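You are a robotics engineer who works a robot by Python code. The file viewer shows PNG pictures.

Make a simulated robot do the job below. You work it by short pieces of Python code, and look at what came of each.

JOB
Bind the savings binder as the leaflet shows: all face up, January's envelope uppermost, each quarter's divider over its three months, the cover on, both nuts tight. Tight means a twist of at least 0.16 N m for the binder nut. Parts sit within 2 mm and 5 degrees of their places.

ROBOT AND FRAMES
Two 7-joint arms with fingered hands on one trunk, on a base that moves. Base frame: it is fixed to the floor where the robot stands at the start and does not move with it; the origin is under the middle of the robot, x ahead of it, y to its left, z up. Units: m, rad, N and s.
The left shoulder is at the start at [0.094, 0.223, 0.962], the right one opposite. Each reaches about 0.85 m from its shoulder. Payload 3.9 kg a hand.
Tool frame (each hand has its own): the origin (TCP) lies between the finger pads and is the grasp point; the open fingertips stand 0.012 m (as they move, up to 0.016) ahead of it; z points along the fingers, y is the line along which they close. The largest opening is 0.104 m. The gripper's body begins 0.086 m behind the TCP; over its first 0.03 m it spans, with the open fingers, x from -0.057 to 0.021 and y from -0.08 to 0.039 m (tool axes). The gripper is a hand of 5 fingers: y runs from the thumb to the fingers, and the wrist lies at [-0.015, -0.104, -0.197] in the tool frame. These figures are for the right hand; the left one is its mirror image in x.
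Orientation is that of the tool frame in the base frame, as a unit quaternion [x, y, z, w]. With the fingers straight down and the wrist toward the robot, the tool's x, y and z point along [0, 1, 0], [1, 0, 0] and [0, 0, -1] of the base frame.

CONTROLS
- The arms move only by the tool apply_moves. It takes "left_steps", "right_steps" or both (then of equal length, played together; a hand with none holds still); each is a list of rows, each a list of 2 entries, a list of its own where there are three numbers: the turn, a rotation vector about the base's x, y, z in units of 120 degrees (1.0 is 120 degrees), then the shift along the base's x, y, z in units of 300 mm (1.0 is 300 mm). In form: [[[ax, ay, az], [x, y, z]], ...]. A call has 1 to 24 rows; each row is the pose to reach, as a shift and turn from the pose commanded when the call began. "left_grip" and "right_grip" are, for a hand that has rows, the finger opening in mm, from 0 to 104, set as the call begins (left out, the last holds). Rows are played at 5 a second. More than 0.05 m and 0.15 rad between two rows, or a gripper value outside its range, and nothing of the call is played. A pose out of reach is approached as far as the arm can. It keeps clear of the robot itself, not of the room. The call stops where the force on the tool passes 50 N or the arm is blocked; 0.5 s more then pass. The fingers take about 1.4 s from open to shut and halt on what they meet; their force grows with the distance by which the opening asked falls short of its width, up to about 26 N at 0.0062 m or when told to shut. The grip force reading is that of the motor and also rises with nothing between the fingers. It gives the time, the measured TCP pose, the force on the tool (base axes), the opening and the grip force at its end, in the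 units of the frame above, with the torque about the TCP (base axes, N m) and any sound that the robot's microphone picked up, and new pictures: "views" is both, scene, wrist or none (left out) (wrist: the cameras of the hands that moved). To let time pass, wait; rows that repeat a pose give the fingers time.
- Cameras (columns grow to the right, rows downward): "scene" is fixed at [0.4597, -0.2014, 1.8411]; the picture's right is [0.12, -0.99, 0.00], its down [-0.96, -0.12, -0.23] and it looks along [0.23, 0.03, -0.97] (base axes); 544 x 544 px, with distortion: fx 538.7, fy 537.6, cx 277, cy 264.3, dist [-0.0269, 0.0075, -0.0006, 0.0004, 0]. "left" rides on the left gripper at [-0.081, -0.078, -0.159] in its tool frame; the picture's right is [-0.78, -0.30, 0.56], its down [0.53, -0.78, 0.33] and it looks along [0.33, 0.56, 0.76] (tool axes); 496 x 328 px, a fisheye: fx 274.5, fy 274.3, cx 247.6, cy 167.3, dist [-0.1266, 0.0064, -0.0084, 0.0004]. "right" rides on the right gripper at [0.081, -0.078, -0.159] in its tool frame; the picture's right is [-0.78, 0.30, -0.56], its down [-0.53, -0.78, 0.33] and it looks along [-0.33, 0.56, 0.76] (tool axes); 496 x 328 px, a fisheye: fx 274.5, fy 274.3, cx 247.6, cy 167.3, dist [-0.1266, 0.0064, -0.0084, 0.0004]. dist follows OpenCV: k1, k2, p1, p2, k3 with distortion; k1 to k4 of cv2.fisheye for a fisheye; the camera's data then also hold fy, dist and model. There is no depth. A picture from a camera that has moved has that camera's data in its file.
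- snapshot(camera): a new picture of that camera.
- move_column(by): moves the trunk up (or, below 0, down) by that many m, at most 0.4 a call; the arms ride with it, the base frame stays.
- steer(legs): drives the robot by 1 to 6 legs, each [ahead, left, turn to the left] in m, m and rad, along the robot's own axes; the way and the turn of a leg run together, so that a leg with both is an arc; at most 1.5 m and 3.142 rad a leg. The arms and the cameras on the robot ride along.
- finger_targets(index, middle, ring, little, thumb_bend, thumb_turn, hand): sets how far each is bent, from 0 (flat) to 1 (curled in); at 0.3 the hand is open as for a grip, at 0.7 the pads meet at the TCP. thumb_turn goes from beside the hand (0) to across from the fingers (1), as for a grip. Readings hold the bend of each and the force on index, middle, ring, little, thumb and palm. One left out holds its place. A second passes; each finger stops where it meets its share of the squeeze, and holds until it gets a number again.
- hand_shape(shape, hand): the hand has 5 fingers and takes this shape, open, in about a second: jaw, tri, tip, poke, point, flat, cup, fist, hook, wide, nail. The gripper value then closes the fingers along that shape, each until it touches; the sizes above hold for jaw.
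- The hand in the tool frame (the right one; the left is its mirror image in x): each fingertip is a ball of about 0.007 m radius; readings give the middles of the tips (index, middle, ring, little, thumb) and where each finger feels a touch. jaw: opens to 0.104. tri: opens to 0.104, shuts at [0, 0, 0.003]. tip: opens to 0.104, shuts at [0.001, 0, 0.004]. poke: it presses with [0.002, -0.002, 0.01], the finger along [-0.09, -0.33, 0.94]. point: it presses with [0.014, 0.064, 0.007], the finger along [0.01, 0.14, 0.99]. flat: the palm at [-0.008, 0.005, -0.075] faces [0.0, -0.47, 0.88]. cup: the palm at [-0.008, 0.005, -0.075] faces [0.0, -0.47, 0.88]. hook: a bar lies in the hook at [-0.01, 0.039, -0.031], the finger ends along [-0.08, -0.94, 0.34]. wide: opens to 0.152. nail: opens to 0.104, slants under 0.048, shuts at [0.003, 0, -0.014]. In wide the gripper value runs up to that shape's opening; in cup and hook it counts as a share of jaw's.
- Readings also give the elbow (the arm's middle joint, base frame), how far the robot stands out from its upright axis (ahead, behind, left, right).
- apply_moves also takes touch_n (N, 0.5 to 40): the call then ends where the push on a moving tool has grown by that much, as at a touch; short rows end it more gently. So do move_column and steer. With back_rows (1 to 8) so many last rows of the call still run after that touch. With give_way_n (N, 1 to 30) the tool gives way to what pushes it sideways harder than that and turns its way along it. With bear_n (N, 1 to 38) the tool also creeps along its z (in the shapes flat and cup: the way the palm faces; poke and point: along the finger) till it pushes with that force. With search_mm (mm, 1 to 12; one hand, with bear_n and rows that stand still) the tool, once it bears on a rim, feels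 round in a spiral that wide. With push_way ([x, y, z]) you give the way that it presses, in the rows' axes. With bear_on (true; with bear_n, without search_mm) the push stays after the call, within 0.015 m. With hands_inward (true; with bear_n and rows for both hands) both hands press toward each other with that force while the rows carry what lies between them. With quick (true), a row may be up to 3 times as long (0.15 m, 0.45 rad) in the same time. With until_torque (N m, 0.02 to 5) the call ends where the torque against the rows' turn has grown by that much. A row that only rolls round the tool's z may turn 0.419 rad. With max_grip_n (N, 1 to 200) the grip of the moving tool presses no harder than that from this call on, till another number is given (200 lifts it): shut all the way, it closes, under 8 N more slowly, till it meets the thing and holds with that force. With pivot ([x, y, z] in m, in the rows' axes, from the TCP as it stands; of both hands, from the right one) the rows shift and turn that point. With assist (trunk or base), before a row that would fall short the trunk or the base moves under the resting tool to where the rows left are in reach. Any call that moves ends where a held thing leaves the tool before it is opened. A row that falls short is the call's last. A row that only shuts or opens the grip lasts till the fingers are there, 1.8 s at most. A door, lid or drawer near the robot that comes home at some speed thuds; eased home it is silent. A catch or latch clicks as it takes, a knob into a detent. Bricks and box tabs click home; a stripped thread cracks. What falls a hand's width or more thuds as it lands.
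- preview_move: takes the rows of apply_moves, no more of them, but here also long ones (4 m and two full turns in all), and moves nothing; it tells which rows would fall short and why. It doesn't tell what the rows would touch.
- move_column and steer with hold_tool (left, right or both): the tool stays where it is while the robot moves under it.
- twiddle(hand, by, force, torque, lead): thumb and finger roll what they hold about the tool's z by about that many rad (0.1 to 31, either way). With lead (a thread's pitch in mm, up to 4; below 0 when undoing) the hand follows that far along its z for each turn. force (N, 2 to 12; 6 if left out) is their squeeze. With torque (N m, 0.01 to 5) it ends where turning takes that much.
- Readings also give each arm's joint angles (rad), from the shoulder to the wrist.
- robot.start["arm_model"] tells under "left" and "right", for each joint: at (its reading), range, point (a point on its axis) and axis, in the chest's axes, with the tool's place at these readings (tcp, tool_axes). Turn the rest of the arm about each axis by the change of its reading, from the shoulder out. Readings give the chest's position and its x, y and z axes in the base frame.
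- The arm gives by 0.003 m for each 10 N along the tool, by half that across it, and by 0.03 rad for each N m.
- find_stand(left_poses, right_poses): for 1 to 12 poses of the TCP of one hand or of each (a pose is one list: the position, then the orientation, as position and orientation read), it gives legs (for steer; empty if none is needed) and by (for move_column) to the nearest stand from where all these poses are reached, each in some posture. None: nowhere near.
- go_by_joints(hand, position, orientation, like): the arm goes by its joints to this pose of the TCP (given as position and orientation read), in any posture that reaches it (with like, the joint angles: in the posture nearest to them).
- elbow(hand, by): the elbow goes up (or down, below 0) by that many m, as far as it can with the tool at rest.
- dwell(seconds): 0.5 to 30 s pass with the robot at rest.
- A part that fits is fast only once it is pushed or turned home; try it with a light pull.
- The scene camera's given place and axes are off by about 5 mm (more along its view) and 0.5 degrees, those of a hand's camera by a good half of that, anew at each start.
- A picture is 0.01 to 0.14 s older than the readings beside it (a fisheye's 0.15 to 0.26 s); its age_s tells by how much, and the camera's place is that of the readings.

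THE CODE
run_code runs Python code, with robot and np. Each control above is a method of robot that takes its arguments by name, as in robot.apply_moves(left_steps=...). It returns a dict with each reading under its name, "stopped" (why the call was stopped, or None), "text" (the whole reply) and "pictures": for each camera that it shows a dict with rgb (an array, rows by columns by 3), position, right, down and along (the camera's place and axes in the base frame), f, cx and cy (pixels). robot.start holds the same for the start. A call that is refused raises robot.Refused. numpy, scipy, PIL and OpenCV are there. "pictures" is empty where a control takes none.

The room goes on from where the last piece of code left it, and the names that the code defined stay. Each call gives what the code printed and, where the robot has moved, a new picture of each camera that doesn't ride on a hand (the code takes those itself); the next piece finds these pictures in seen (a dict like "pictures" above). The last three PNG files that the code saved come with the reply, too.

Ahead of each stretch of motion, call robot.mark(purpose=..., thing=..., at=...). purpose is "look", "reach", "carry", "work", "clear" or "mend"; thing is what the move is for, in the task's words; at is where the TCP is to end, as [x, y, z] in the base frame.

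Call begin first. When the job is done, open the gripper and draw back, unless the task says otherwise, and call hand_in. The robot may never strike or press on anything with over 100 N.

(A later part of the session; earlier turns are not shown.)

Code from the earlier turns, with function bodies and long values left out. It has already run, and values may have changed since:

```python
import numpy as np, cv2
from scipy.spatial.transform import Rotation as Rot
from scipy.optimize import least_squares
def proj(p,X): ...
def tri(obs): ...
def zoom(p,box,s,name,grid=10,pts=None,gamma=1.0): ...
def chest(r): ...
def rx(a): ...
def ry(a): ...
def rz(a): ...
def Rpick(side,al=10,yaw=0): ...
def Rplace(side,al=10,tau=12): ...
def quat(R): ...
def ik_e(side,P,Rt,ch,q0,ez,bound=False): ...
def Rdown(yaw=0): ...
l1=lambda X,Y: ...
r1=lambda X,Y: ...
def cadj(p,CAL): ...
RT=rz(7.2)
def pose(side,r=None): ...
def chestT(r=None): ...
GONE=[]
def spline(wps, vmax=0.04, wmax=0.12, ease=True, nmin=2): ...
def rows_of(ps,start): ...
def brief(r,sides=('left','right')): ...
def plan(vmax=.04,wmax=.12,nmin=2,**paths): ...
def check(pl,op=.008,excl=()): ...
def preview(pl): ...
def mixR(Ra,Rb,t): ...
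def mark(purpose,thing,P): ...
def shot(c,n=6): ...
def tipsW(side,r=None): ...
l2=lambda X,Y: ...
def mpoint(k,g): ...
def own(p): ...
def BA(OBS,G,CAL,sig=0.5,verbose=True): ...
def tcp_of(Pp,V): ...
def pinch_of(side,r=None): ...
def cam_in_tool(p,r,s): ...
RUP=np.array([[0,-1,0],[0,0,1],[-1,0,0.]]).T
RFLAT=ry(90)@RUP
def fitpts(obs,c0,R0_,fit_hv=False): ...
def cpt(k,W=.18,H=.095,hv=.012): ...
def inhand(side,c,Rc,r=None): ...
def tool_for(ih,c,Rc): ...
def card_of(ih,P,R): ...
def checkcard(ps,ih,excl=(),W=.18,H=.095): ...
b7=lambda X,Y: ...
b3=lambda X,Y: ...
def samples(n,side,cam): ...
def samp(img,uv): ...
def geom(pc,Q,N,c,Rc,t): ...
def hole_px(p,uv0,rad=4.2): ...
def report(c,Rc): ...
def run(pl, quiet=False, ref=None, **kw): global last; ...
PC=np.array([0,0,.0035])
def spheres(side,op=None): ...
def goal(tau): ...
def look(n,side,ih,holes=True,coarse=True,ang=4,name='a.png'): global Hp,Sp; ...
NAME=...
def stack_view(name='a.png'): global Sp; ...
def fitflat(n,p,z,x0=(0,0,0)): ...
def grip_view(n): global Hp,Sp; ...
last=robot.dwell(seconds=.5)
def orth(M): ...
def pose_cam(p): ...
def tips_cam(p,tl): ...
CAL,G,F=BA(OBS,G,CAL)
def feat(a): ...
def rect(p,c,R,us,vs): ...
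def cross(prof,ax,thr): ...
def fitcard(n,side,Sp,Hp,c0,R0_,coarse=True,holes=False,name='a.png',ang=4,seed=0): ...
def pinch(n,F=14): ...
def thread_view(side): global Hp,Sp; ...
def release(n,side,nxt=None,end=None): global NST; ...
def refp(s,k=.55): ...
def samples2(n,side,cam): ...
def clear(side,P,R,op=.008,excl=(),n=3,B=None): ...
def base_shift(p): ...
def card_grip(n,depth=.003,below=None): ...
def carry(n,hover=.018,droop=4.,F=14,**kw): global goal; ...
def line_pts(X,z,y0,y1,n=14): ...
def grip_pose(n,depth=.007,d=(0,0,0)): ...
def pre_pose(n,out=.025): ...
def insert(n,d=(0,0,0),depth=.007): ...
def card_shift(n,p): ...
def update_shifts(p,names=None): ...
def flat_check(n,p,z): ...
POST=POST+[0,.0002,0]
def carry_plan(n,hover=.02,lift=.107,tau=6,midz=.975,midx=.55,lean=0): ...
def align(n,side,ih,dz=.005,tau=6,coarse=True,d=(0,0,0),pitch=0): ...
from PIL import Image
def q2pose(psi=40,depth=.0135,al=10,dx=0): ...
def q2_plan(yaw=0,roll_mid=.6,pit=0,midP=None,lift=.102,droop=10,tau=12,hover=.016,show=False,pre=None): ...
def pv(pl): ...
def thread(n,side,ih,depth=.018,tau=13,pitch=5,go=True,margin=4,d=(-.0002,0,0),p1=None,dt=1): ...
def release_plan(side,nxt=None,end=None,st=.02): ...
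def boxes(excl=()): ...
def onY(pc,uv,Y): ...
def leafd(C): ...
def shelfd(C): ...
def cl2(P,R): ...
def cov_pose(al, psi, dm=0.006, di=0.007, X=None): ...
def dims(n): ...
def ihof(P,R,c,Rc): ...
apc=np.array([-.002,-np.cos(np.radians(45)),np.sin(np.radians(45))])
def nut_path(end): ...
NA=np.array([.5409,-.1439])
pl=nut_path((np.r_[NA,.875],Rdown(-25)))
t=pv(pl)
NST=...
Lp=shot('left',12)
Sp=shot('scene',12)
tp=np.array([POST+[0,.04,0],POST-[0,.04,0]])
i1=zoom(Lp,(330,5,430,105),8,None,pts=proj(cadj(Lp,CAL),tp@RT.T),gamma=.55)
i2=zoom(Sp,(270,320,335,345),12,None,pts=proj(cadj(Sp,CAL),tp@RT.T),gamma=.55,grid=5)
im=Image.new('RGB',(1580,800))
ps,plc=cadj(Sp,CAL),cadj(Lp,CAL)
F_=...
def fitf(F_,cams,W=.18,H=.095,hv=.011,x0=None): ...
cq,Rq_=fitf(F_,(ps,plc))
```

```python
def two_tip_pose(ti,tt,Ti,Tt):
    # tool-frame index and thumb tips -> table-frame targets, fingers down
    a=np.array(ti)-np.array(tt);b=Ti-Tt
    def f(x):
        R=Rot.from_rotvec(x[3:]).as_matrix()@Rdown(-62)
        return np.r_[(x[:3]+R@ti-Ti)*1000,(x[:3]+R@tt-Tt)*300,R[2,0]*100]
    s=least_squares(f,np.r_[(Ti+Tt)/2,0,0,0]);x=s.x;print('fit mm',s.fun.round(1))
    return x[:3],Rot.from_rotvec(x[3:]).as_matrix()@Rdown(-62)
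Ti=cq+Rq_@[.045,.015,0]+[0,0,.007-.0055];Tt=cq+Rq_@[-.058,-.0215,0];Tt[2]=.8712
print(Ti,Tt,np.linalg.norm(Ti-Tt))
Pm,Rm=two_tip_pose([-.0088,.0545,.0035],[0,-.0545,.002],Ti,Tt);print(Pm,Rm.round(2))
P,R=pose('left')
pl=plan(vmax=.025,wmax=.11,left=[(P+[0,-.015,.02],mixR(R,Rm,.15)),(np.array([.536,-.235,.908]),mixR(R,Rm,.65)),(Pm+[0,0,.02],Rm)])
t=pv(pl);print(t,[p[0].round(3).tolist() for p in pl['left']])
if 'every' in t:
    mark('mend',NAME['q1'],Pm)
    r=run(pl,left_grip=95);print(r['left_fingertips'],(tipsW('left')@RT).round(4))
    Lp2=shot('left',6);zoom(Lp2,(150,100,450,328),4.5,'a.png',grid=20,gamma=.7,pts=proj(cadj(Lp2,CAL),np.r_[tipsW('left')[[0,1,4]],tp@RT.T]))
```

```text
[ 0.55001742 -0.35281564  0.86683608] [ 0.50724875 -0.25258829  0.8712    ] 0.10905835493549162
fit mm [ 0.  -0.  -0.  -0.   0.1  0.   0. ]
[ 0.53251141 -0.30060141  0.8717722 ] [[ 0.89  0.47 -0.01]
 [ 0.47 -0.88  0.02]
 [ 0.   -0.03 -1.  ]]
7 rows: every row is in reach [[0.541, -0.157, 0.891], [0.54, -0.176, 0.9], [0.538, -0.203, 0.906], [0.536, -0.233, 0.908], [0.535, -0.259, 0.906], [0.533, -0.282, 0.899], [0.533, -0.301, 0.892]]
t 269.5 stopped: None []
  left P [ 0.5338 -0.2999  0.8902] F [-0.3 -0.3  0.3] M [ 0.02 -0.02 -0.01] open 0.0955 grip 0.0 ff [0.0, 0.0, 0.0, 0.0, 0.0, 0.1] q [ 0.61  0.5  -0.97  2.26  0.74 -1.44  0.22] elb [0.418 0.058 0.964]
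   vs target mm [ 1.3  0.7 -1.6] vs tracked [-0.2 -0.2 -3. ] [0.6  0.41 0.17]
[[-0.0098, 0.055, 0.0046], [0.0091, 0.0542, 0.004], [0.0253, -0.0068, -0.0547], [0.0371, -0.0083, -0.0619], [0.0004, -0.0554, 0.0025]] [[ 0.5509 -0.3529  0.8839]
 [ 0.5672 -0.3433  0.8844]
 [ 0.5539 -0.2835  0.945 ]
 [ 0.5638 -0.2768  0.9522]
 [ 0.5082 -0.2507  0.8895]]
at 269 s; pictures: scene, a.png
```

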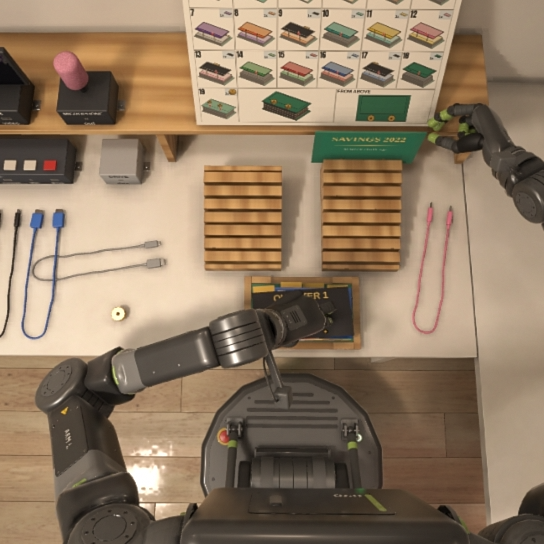

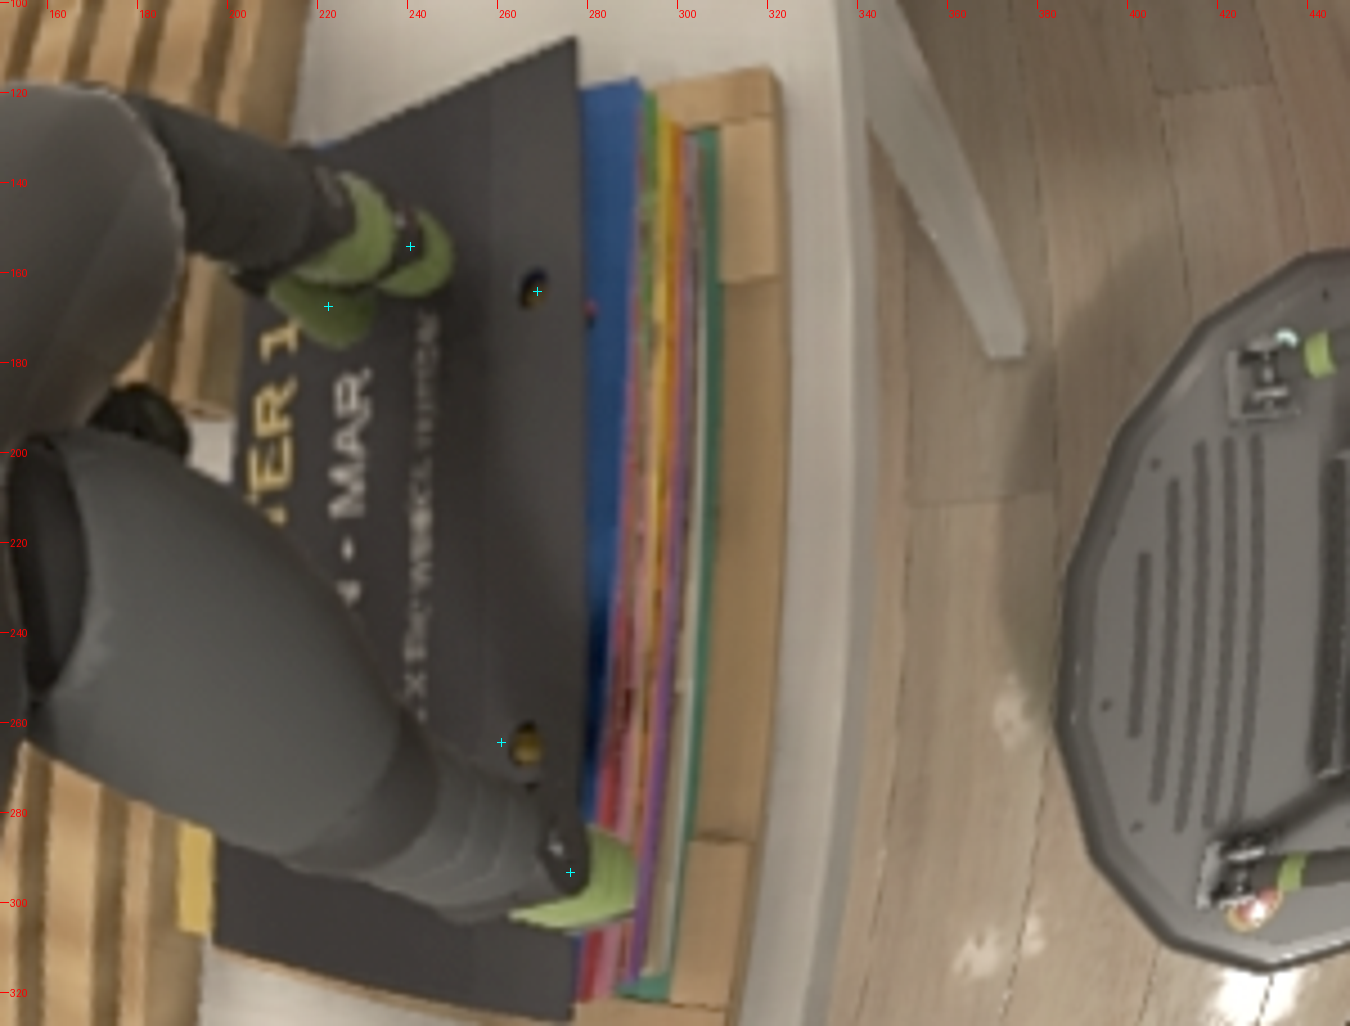

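```python
ft=np.array(last['left_fingertips']);Tt2=Tt+[-.002,0,0]
Pm,Rm=two_tip_pose(ft[0],ft[4],Ti,Tt2)
pl=plan(vmax=.005,wmax=.05,left=[(Pm+[0,0,.009],Rm),(Pm,Rm)])
r=run(pl,ref=refp('left'));print((tipsW('left')@RT).round(4))
Lp2=shot('left',6);zoom(Lp2,(180,100,340,328),5,'a.png',grid=20,gamma=.7,pts=proj(cadj(Lp2,CAL),np.r_[tipsW('left')[[0,1,4]],tp@RT.T]))
```

```text
fit mm [ 0.  -0.1 -0.  -0.1  0.3  0.   0. ]
t 270.6 stopped: None []
  left P [ 0.5322 -0.3014  0.8729] F [ 0.5 -0.3  0.7] M [0.   0.02 0.02] open 0.0956 grip 0.0 ff [0.0, 0.2, 0.1, 0.1, 0.0, 0.0] q [ 0.56  0.51 -0.99  2.25  0.67 -1.38  0.22] elb [0.407 0.063 0.96 ]
   vs target mm [ 0.5 -1.1  0.3] vs tracked [ 0.  -1.2 -2.1] [ 0.45  0.02 -0.02]
[[ 0.5505 -0.3541  0.8674]
 [ 0.5671 -0.3451  0.8676]
 [ 0.5512 -0.284   0.9278]
 [ 0.5608 -0.277   0.9351]
 [ 0.5056 -0.2528  0.8712]]
at 271 s; pictures: scene, a.png
```

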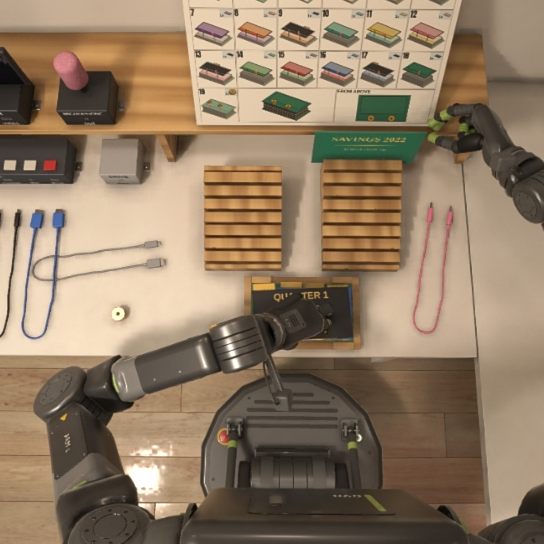

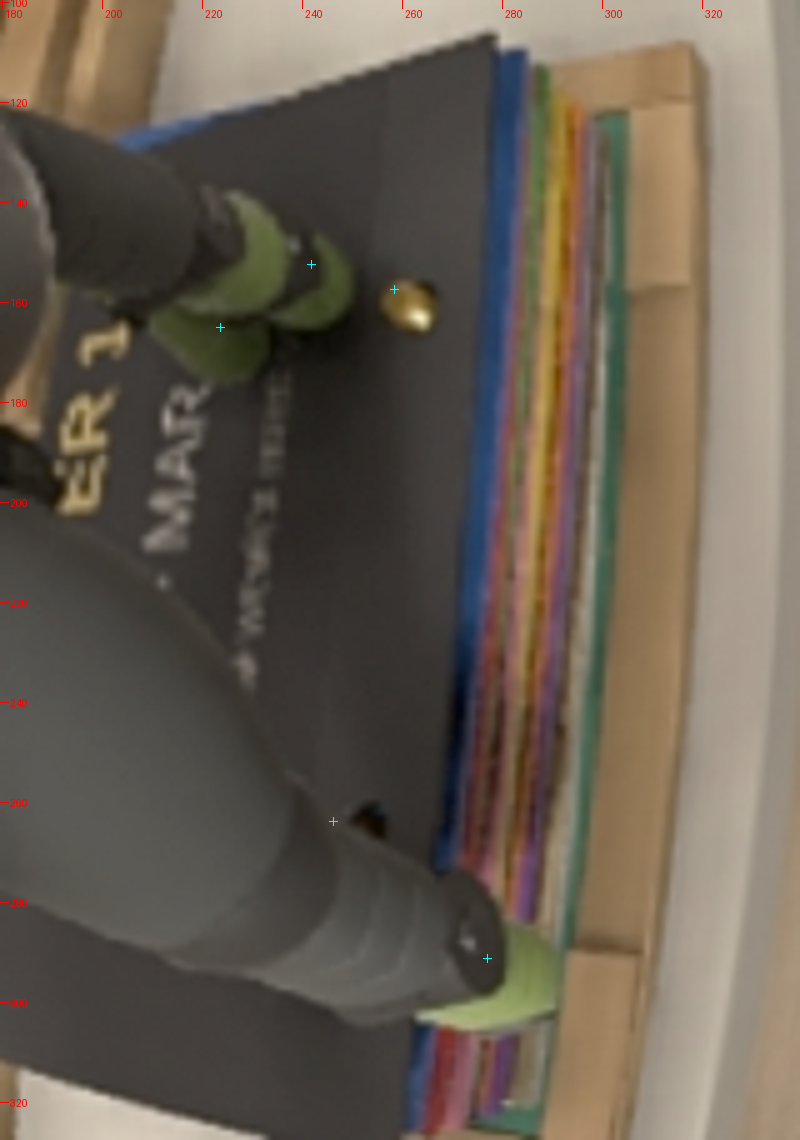

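```python
P,R=pose('left');pvt=POST-[0,.04,0];rows=[]
for d in (.0035,.006,.008,.0095,.0107,.0118,.0128):
    D=rz(-np.degrees(d/.096));rows.append((pvt+D@(P-pvt),D@R))
r=run({'left':rows});print((tipsW('left')@RT).round(4))
Lp2=shot('left',6);zoom(Lp2,(180,100,340,328),5,'a.png',grid=20,gamma=.7,pts=proj(cadj(Lp2,CAL),np.r_[tipsW('left')[[0,1,4]],tp@RT.T]))
```

```text
t 272.5 stopped: None []
  left P [ 0.5372 -0.3007  0.8731] F [ 0.1 -0.3  1.3] M [ 0.03  0.02 -0.01] open 0.0956 grip 0.1 ff [0.0, 0.1, 0.1, 0.0, 0.0, 0.0] q [ 0.61  0.53 -0.99  2.2   0.81 -1.33  0.07] elb [0.412 0.068 0.97 ]
   vs target mm [-1.3  0.7  0.2] vs tracked [-1.3 -0.5 -1.9] [0.17 0.33 0.22]
[[ 0.5485 -0.3554  0.8678]
 [ 0.5661 -0.3485  0.8679]
 [ 0.5586 -0.2856  0.9278]
 [ 0.5691 -0.2799  0.935 ]
 [ 0.5171 -0.2491  0.8713]]
at 272 s; pictures: scene, a.png
```

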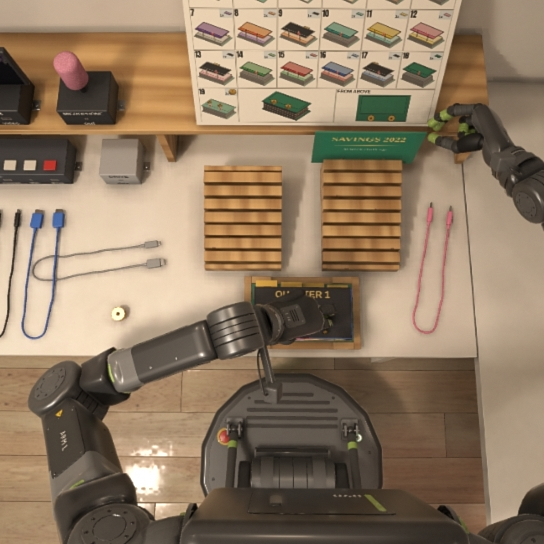

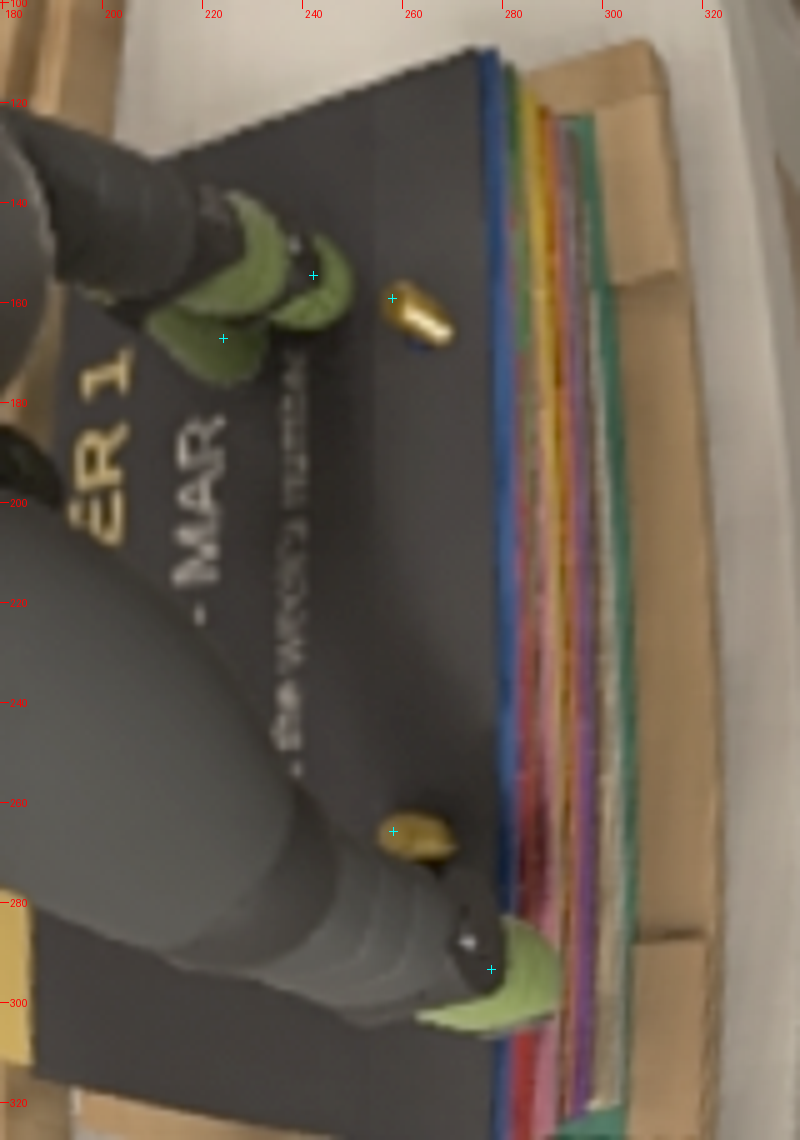

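```python
LpS=shot('left',12)
pts=np.array([POST+[0,s*.04,-k*.005] for s in (1,-1) for k in range(5)])
i1=zoom(LpS,(245,150,305,180),20,None,pts=proj(cadj(LpS,CAL),pts@RT.T),gamma=.7,grid=5);i2=zoom(LpS,(245,252,305,282),20,None,pts=proj(cadj(LpS,CAL),pts@RT.T),gamma=.7,grid=5)
Image.fromarray(np.vstack([np.array(i1),np.array(i2)])).save('b.png')
P,R=pose('left');Pt,Rt=np.r_[NA,.872],Rdown(-25)
pl=plan(vmax=.028,wmax=.12,left=[(P+[-.001,.002,.018],R),(np.array([.538,-.225,.905]),mixR(R,Rt,.45)),(np.array([.54,-.165,.893]),mixR(R,Rt,.85)),(Pt,Rt)])
t=pv(pl);print(t)
if 'every' in t:
    mark('reach','binder nut',np.r_[NA,.82])
    r=run(pl);stack_view();STZ=.851
    Lp=shot('left',10);zoom(Lp,(240,0,440,260),4.5,'c.png',grid=20,gamma=.7)
```

```text
9 rows: every row is in reach
t 274.7 stopped: None []
  left P [ 0.5452 -0.1419  0.872 ] F [-0.8 -0.2 -0.1] M [ 0.    0.01 -0.01] open 0.0956 grip 0.0 ff [0.0, 0.0, 0.0, 0.0, 0.1, 0.0] q [ 0.25  0.93 -0.68  2.45  0.49 -1.31  0.66] elb [0.307 0.173 1.007]
   vs target mm [4.3 2.  0. ] vs tracked [ 3.   1.6 -1.9] [ 0.15  0.37 -0.12]
at 275 s; pictures: scene, b.png, a.png, c.png
```

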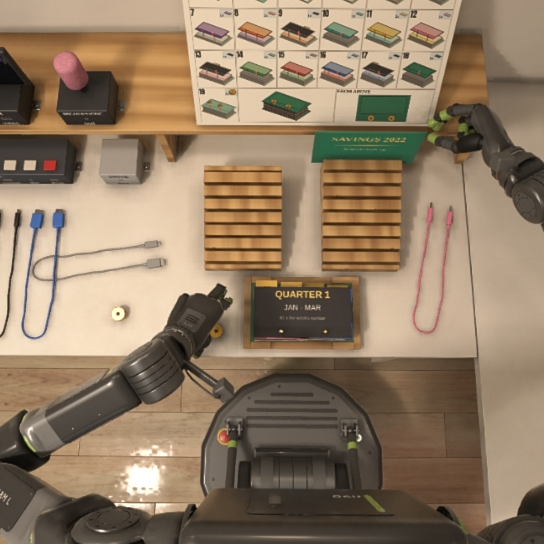

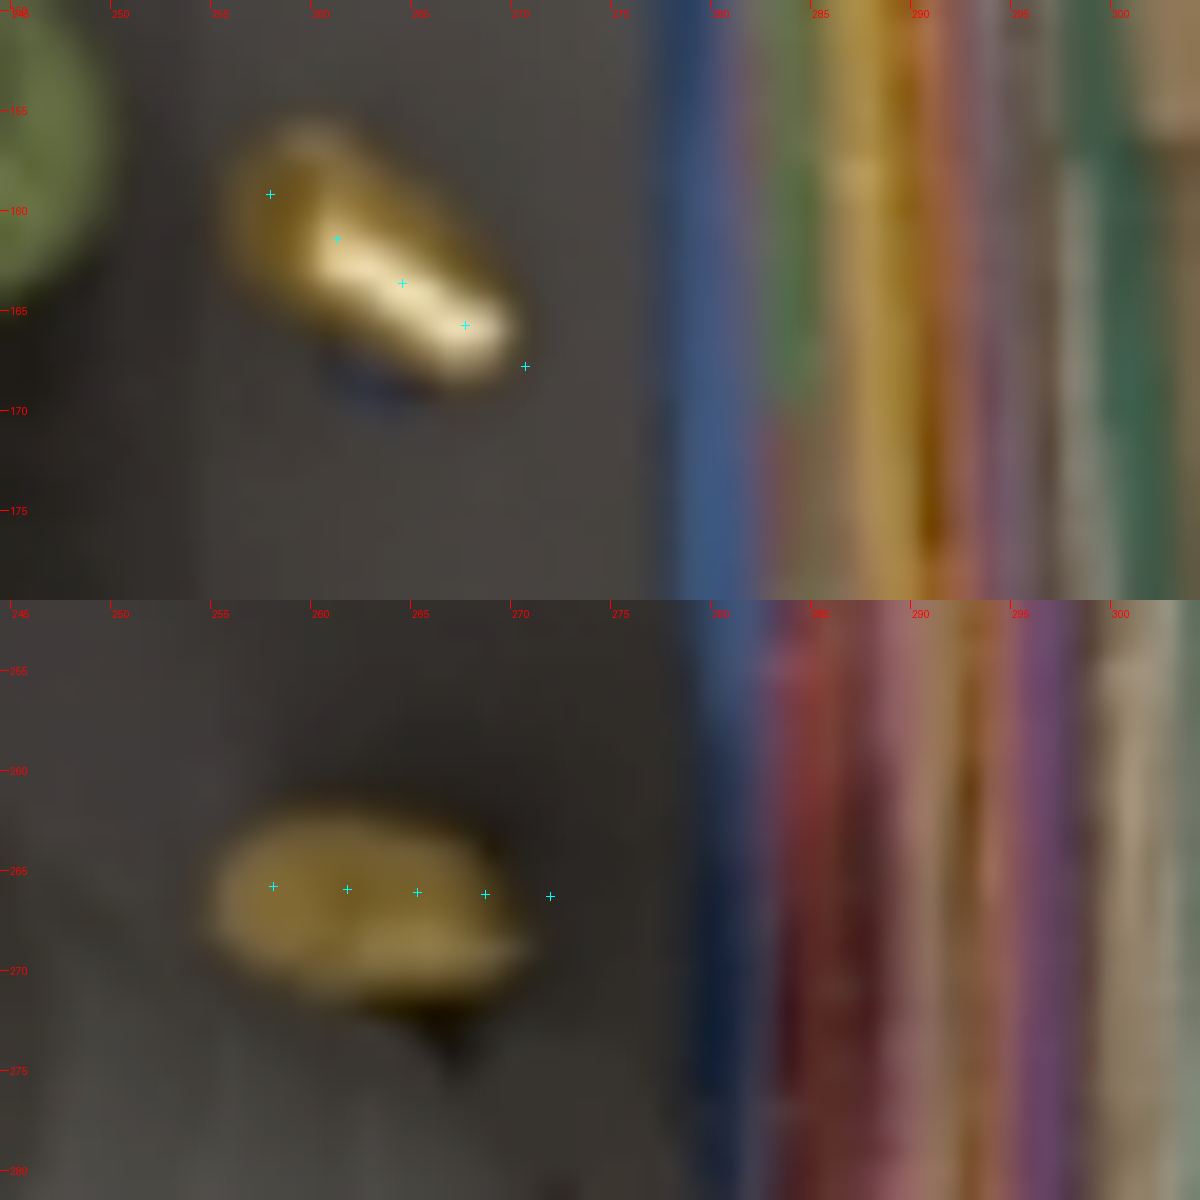

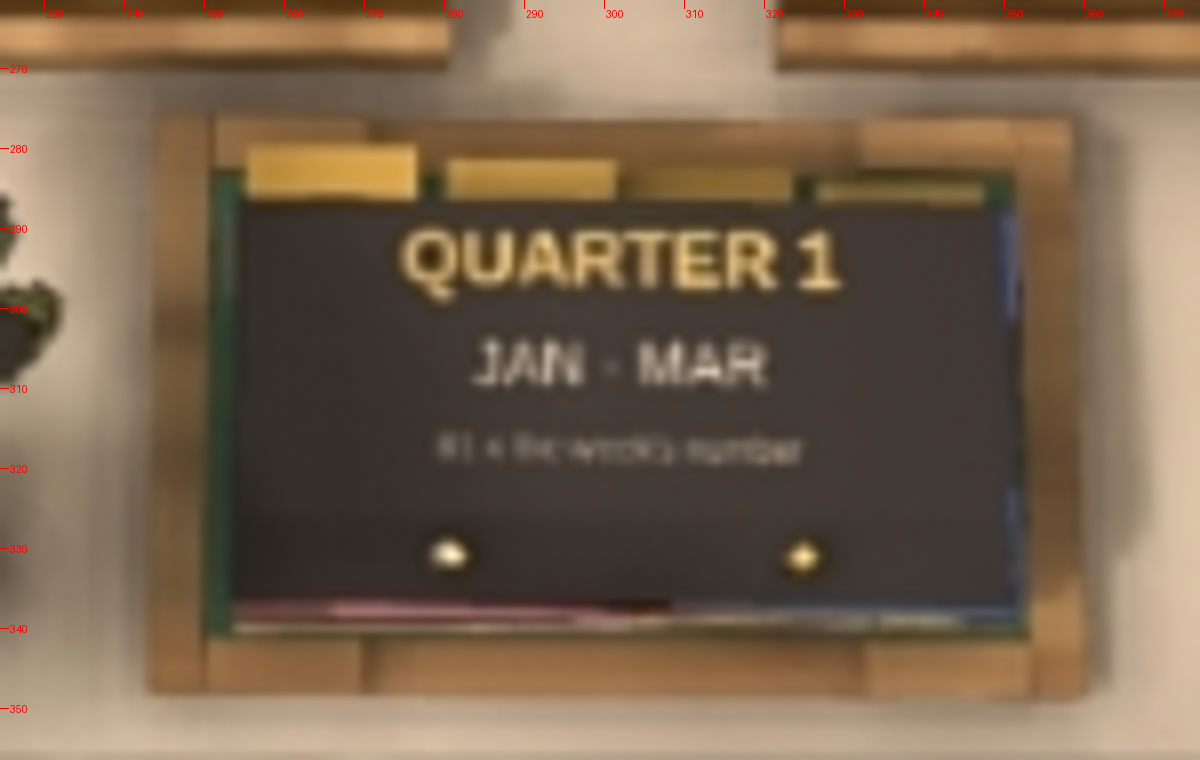

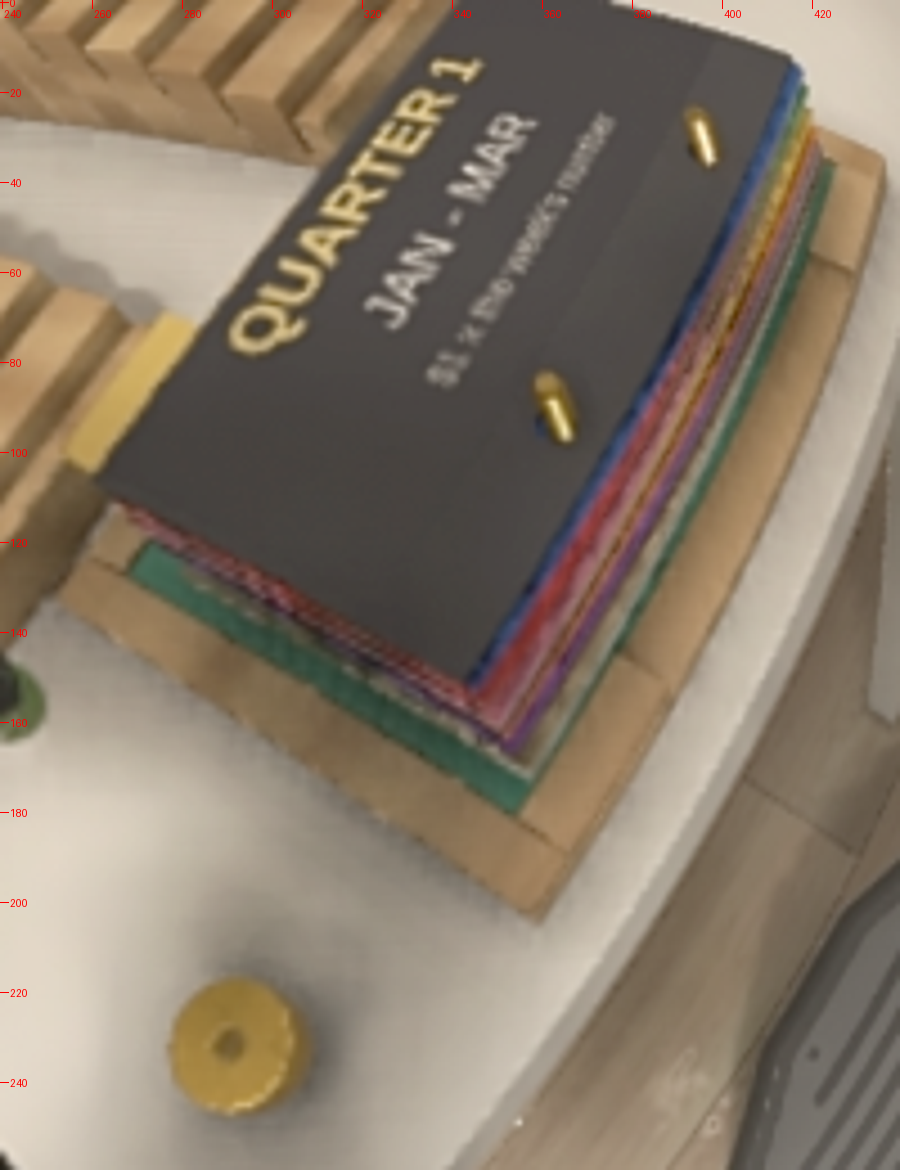

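```python
F2={'bl':((253.6,336.2),(343.5,149.7),None),'tl':((254.2,286.4),(260.7,106.3),None),'br':((351.,337.),(416.,12.8),(274.8,108.8))}
for k,o in F2.items():
    obs=[(cadj(p,CAL),uv) for p,uv in zip((Sp,Lp,LpS),o) if uv is not None];X,e=tri(obs);print(k,(RT.T@X).round(4),e)
Rp=shot('right',10);Sp=shot('scene',10)
ctr=np.array([.8705,-.5218,.9824]);lf=np.array([.8978,-.539,.9576])
pts=np.r_[np.array([ctr,ctr+[0,.195,0],lf,[.886,-.539,.957],[.886,-.56,.957],[.9289,-.539,1.0094]])@RT.T,tipsW('right')[[0,1,4]]]
i1=zoom(Sp,(400,95,470,165),10,None,pts=proj(cadj(Sp,CAL),pts));i2=zoom(Rp,(130,130,300,305),4,None,pts=proj(cadj(Rp,CAL),pts),gamma=.8)
Image.fromarray(np.hstack([np.array(i1),np.array(i2)])).save('a.png')
print((tipsW('right')@RT).round(4),pose_cam(Rp)[0]-pose('right')[0])
```

```text
bl [ 0.526  -0.2188  0.8539] [array([0.1, 0. ]), array([-0.3,  0.1])]
tl [ 0.6198 -0.2183  0.8518] [array([ 0. , -0.1]), array([ 0., -0.])]
br [ 0.5253 -0.398   0.8528] [array([0.4, 0.1]), array([-0.1, -0.8]), array([0.2, 1.7])]
[[ 0.8795 -0.5253  1.0009]
 [ 0.8784 -0.5379  0.9886]
 [ 0.8459 -0.5855  1.0136]
 [ 0.8422 -0.5977  1.0102]
 [ 0.8569 -0.5281  0.9917]] [-0.00082782 -0.00024749  0.00195534]
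at 275 s; pictures: a.png
```

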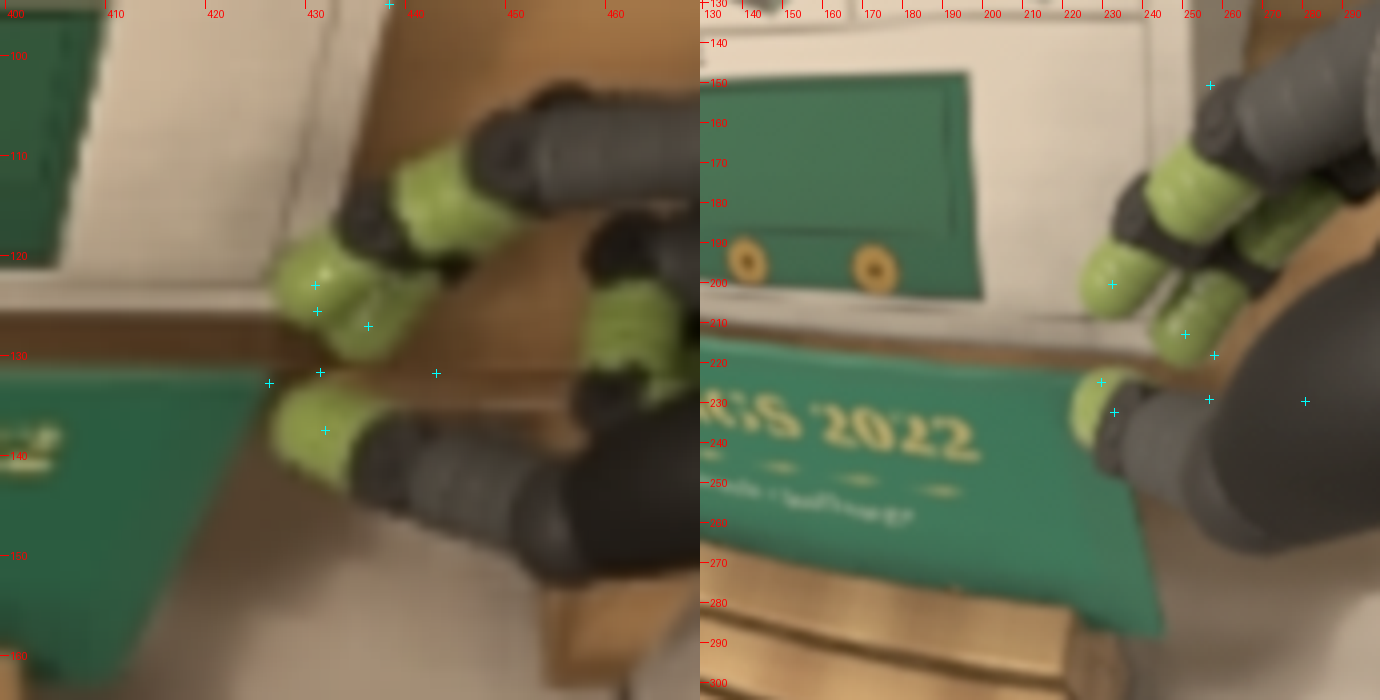

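```python
STZ=.853
Pgc,Rgc=cov_pose(45,16,dm=.0055,di=.0065)
P,R=pose('right')
rows=[(Pgc+apc*s_+[dx,0,0],Rgc) for s_,dx in ((.028,.0018),(.021,.002),(.014,.0016),(.008,.001),(.003,.0002),(0,-.0003))]
print([cl2(*p) for p in rows])
mark('reach','cover',Pgc)
r=run({'right':rows},ref=refp('right',.6));print((tipsW('right')@RT).round(4))
def cov_view():
    global Rp,Sp
    Rp=shot('right',6);Sp=shot('scene',6)
    pts=np.r_[np.array([ctr,lf])@RT.T,tipsW('right')[[0,1,4]]]
    i1=zoom(Sp,(390,100,460,170),10,None,pts=proj(cadj(Sp,CAL),pts));i2=zoom(Rp,(130,130,300,305),4,None,pts=proj(cadj(Rp,CAL),pts),gamma=.8)
    Image.fromarray(np.hstack([np.array(i1),np.array(i2)])).save('a.png')
cov_view()
```

```text
[(np.float64(12.2), 6, np.float64(19.6), 5), (np.float64(8.1), 6, np.float64(14.6), 5), (np.float64(5.6), 6, np.float64(9.7), 5), (np.float64(3.8), 6, np.float64(5.7), 5), (np.float64(2.7), 6, np.float64(2.6), 5), (np.float64(2.0), 6, np.float64(0.9), 5)]
t 276.2 stopped: None []
  right P [ 0.8677 -0.5108  0.9735] F [-1.3 -0.4  3.6] M [-0.03 -0.03 -0.04] open 0.0067 grip 0.1 ff [0.0, 4.1, 0.1, 0.0, 0.0, 0.1] q [ 1.2   0.88 -1.37  1.43  1.19 -0.3   1.06] elb [ 0.445 -0.769  1.122]
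   vs target mm [-2.3 -0.1  2.9] vs tracked [-3.2  0.2  3.7] [-0.32 -0.16 -0.34]
[[ 0.8794 -0.504   0.9789]
 [ 0.8763 -0.5175  0.9669]
 [ 0.8455 -0.5641  0.9914]
 [ 0.8418 -0.5763  0.9881]
 [ 0.8568 -0.5068  0.9695]]
at 276 s; pictures: scene, a.png
```

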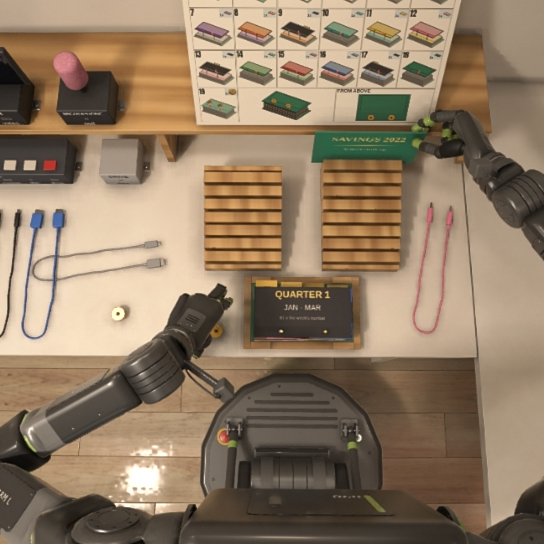

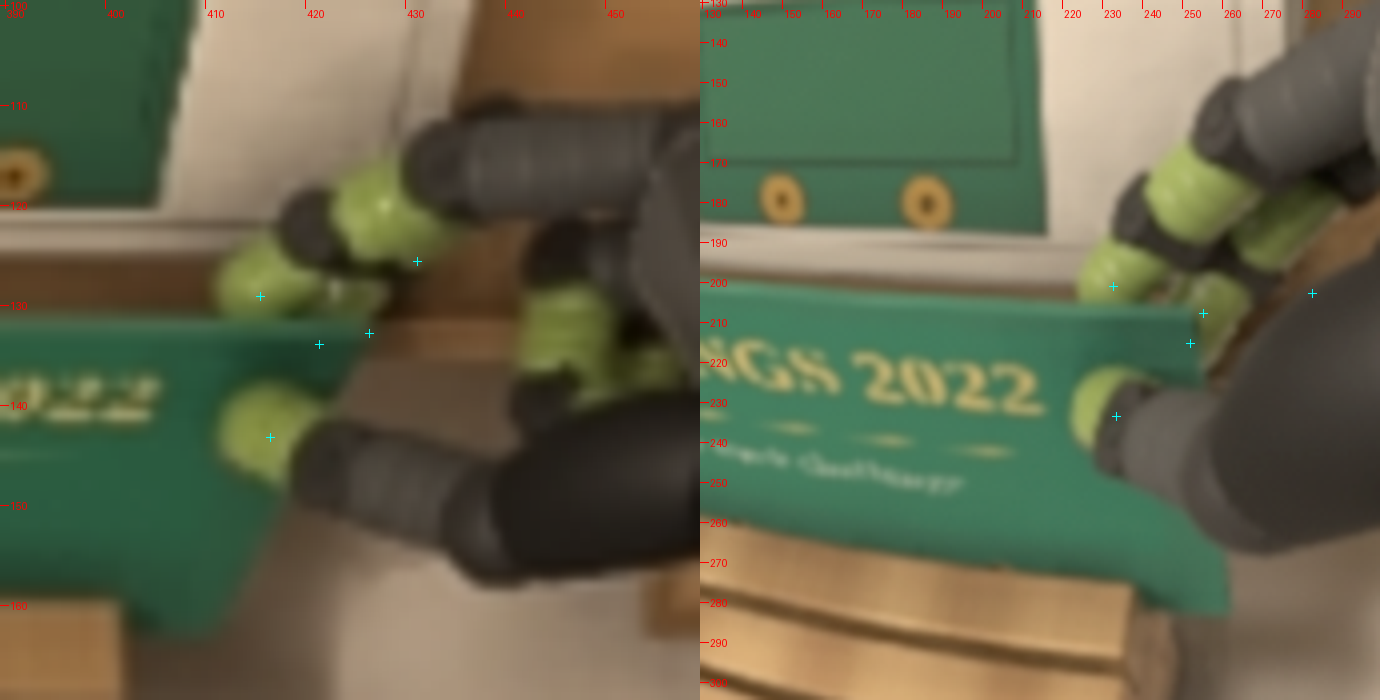

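```python
print(last['right_touch'],last['right_fingertips'])
P,R=pose('right');ref=refp('right',.9);P0_=ref['right'][0];print(P0_)
Rn=Rpick('right',45)@rx(-14)
Pn,_=cov_pose(45,14,dm=.006,di=.0072,X=.8655);print(Pn,cl2(Pn,Rn))
rows=[(P0_+[-.004,0,.001],mixR(R,Rn,.3)),((Pn+[-.0005,0,.001]),mixR(R,Rn,.7)),(Pn,Rn)]
r=run({'right':rows},ref=ref);print((tipsW('right')@RT).round(4));cov_view()
```

```text
[None, [-0.0124, 0.0125, 0.009], None, None, None] [[0.0086, 0.0109, 0.0042], [-0.0094, 0.0082, 0.0024], [-0.0252, -0.0072, -0.0545], [-0.0362, -0.009, -0.0615], [0.0, -0.0121, 0.0023]]
[ 0.87028008 -0.51120481  0.97072772]
[ 0.86465327 -0.5104306   0.9701306 ] (np.float64(5.5), 6, np.float64(4.4), 5)
t 277.3 stopped: None []
  right P [ 0.8646 -0.5096  0.97  ] F [0.3 0.3 0.2] M [-0.01 -0.04  0.01] open 0.0068 grip 0.0 ff [0.1, 0.2, 0.0, 0.0, 0.0, 0.1] q [ 1.26  0.88 -1.45  1.42  1.39 -0.29  0.91] elb [ 0.448 -0.771  1.13 ]
   vs target mm [-0.   0.8 -0.1] vs tracked [-0.6  0.6  0.8] [-0.07  0.    0.08]
[[ 0.8762 -0.5024  0.9751]
 [ 0.876  -0.5159  0.9628]
 [ 0.8449 -0.5638  0.9882]
 [ 0.8416 -0.5761  0.9848]
 [ 0.8546 -0.5063  0.9657]]
at 278 s; pictures: scene, a.png
```

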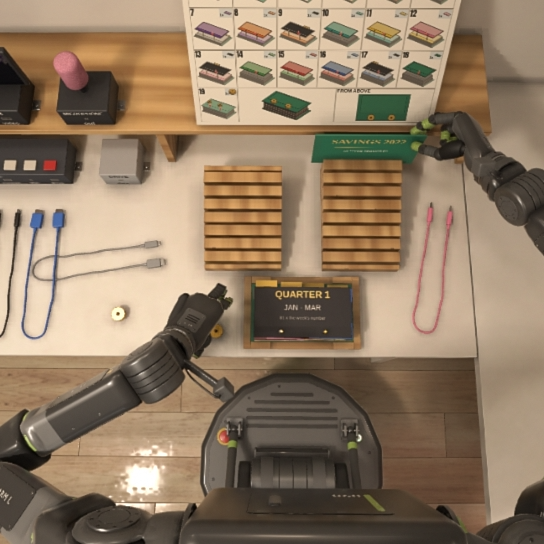

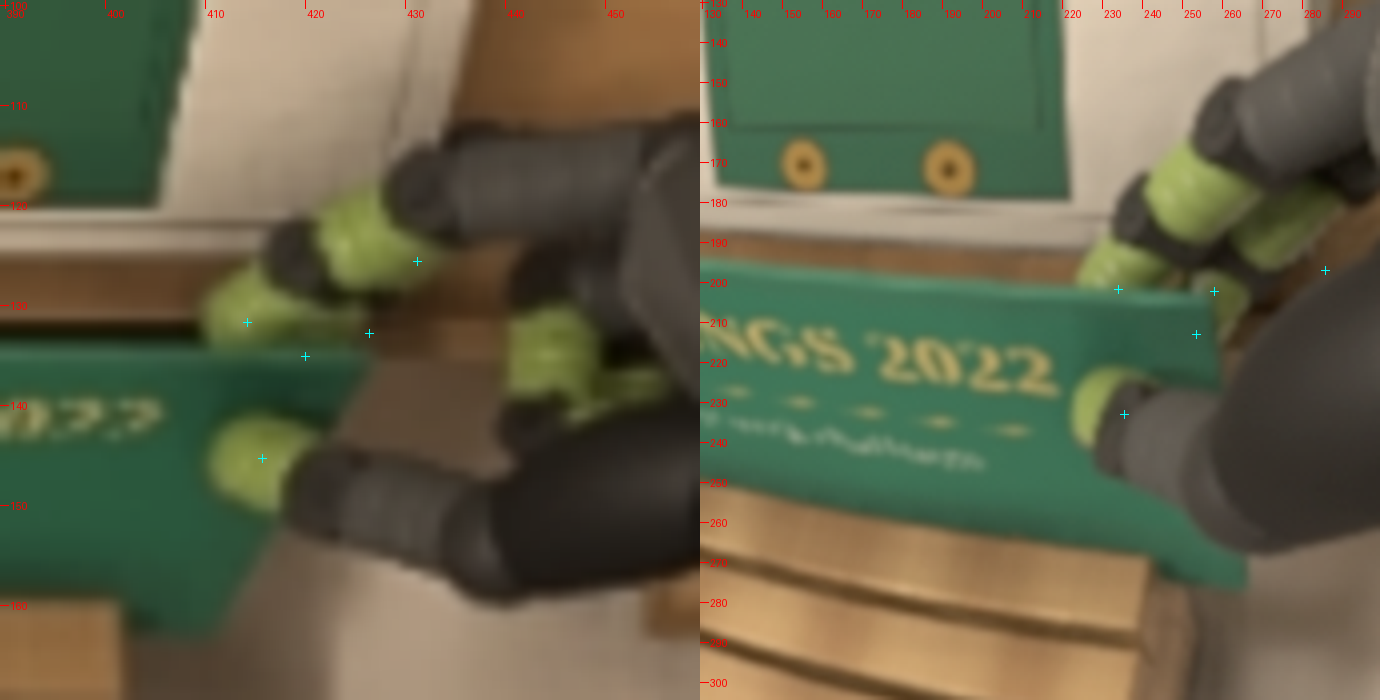

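```python
r=pinch('cov',17);print((tipsW('right')@RT).round(4));cov_view()
```

```text
t 278.7 stopped: None []
  right P [ 0.8644 -0.5099  0.9698] F [-0.1  0.2 -0.2] M [-0.01 -0.03  0.  ] open 0.0002 grip 16.8 ff [7.9, 7.1, 0.0, 0.0, 15.1, 0.0] q [ 1.26  0.88 -1.45  1.42  1.39 -0.29  0.91] elb [ 0.448 -0.771  1.13 ]
   vs target mm [-0.2 -0.3 -0.2] vs tracked [-0.9  0.3  0.6] [-0.07  0.    0.08]
[[0.0095, 0.0047, 0.0042], [-0.0101, 0.0059, 0.0037], [-0.0255, -0.0065, -0.0593], [-0.0357, -0.0079, -0.0656], [0.0002, -0.0073, 0.0021]] [[0.0091, 0.0011, 0.0022], [-0.0105, 0.0012, 0.0024], None, None, [-0.0006, -0.002, 0.0044]] [0.7, 0.7, 0.98, 0.99, 0.7, 1.0]
[[ 0.8699 -0.501   0.9745]
 [ 0.871  -0.5154  0.9611]
 [ 0.8442 -0.5677  0.9911]
 [ 0.8414 -0.579   0.988 ]
 [ 0.8578 -0.5071  0.9673]]
at 279 s; pictures: scene, a.png
```

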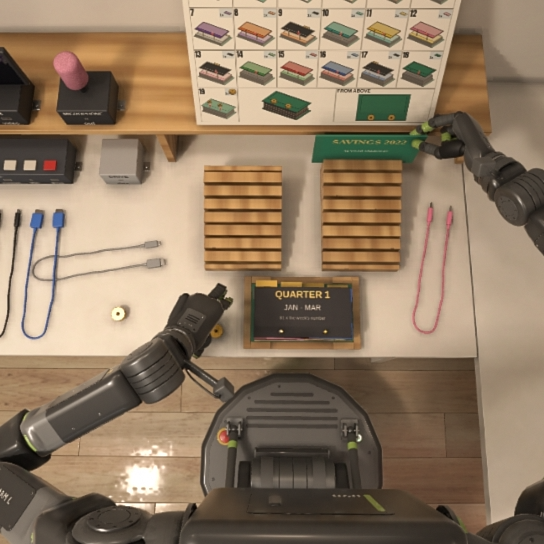

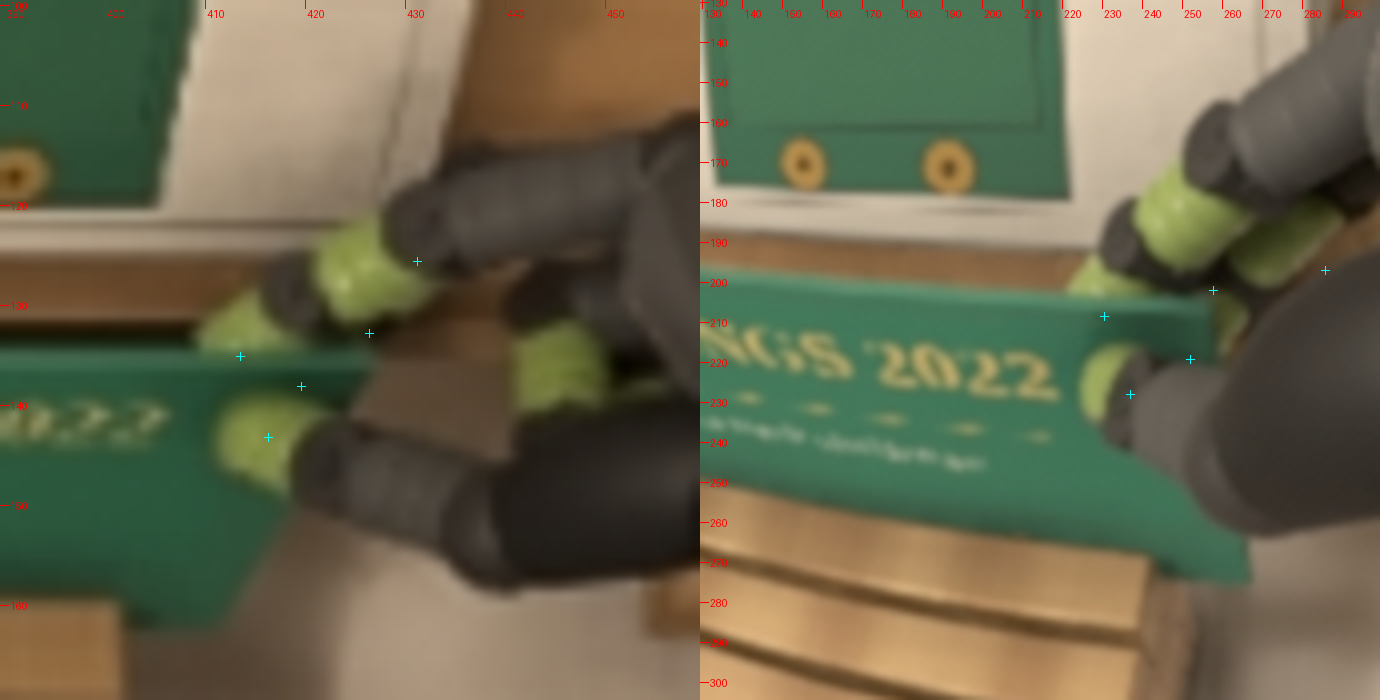

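```python
W,H,hv,t=dims('cov');s='right'
P,R=pose(s);pp_=P+R@PC
cc=np.array([.8645-.0005,-.4243,.9824-H+hv]);Rn=rz(6)@R;Pn=pp_-Rn@PC
ih_up=ihof(Pn,Rn,cc,RUP)
def drooped(ih,deg):
    D=rx(-deg);return PC+D@(ih[0]-PC),D@ih[1]
ihd=drooped(ih_up,11)
Pe,Re=tool_for(ihd,POST+[0,0,.033],goal(10));print(Pe,Re[:,2],[ (card_of(drooped(ih_up,d),Pe,Re)[0]-POST).round(3) for d in (3,11,20)])
P1=Pn+[-.004,0,.05]
mid=np.array([.735,-.455,1.015])
pl=plan(vmax=.033,wmax=.115,right=[(Pn+[0,0,.012],mixR(R,Rn,.85)),(Pn+[-.001,0,.036],Rn),(P1+[-.018,.002,.008],mixR(Rn,Re,.08)),(mid,mixR(Rn,Re,.55)),(Pe+[.008,0,.018],mixR(Rn,Re,.97)),(Pe,Re)])
GONE.append('cov') if 'cov' not in GONE else None
_b7=boxes
def boxes(excl=()):
    B=_b7(excl)
    for i in range(9): B['rk%d'%i]=((.66+.024*i,-.497,.8),(.686+.024*i,-.35,.8266+.0079*i+.004))
    for i in range(8): B['lk%d'%i]=((.66+.024*i,-.268,.8),(.686+.024*i,-.12,.8266+.0079*i+.004))
    B['lhand']=((.48,-.19,.86),(.62,-.08,1.1));return B
check(pl,excl=('leaf','leaf2','shelf'));print([cl2(*p)[::2] for p in pl[s][:5]])
checkcard(pl[s],ih_up,W=W,H=H);checkcard(pl[s],drooped(ih_up,20),W=W,H=H);print(pv(pl));print([p[0].round(3).tolist() for p in pl[s]])
```

```text
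[ 0.62048569 -0.39431179  0.91269687] [-0.69770867  0.71026914 -0.09338288] [array([-0.003, -0.002,  0.049]), array([0.   , 0.   , 0.033]), array([0.005, 0.   , 0.015])]
right 16 rows; min clearance (np.float64(20.1), 'leaf3', 7, 0) end [(np.float64(24.4), 'stack', 6), (np.float64(35.1), 'rk1', 9), (np.float64(36.6), 'rk2', 4)]
[(np.float64(9.2), np.float64(10.9)), (np.float64(22.5), np.float64(34.3)), (np.float64(43.7), np.float64(59.0)), (np.float64(56.0), np.float64(65.8)), (np.float64(66.7), np.float64(71.3))]
card clearance [(0, 'rk8'), (12, 'rk8'), (37, 'rk8'), (49, 'rk7'), (60, 'rk6'), (71, 'rk5'), (84, 'rk4'), (96, 'rk3'), (92, 'lhand'), (73, 'lhand'), (58, 'lhand'), (44, 'lhand'), (33, 'lhand'), (26, 'lhand'), (23, 'lhand'), (23, 'lhand')]
card clearance [(0, 'leaf'), (0, 'leaf'), (0, 'leaf'), (12, 'shelf'), (38, 'rk8'), (47, 'rk7'), (55, 'rk5'), (62, 'lk4'), (69, 'lk3'), (79, 'lk2'), (62, 'lhand'), (43, 'lhand'), (31, 'lhand'), (24, 'lhand'), (21, 'lhand'), (8, 'posts')]
16 rows: every row is in reach
[[0.865, -0.51, 0.98], [0.864, -0.51, 1.004], [0.848, -0.509, 1.026], [0.83, -0.505, 1.028], [0.812, -0.499, 1.027], [0.795, -0.49, 1.025], [0.777, -0.48, 1.023], [0.758, -0.468, 1.019], [0.739, -0.457, 1.016], [0.719, -0.445, 1.01], [0.697, -0.431, 0.999], [0.677, -0.416, 0.984], [0.658, -0.404, 0.967], [0.642, -0.397, 0.949], [0.63, -0.394, 0.932], [0.62, -0.394, 0.913]]
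at 279 s; pictures: scene
```

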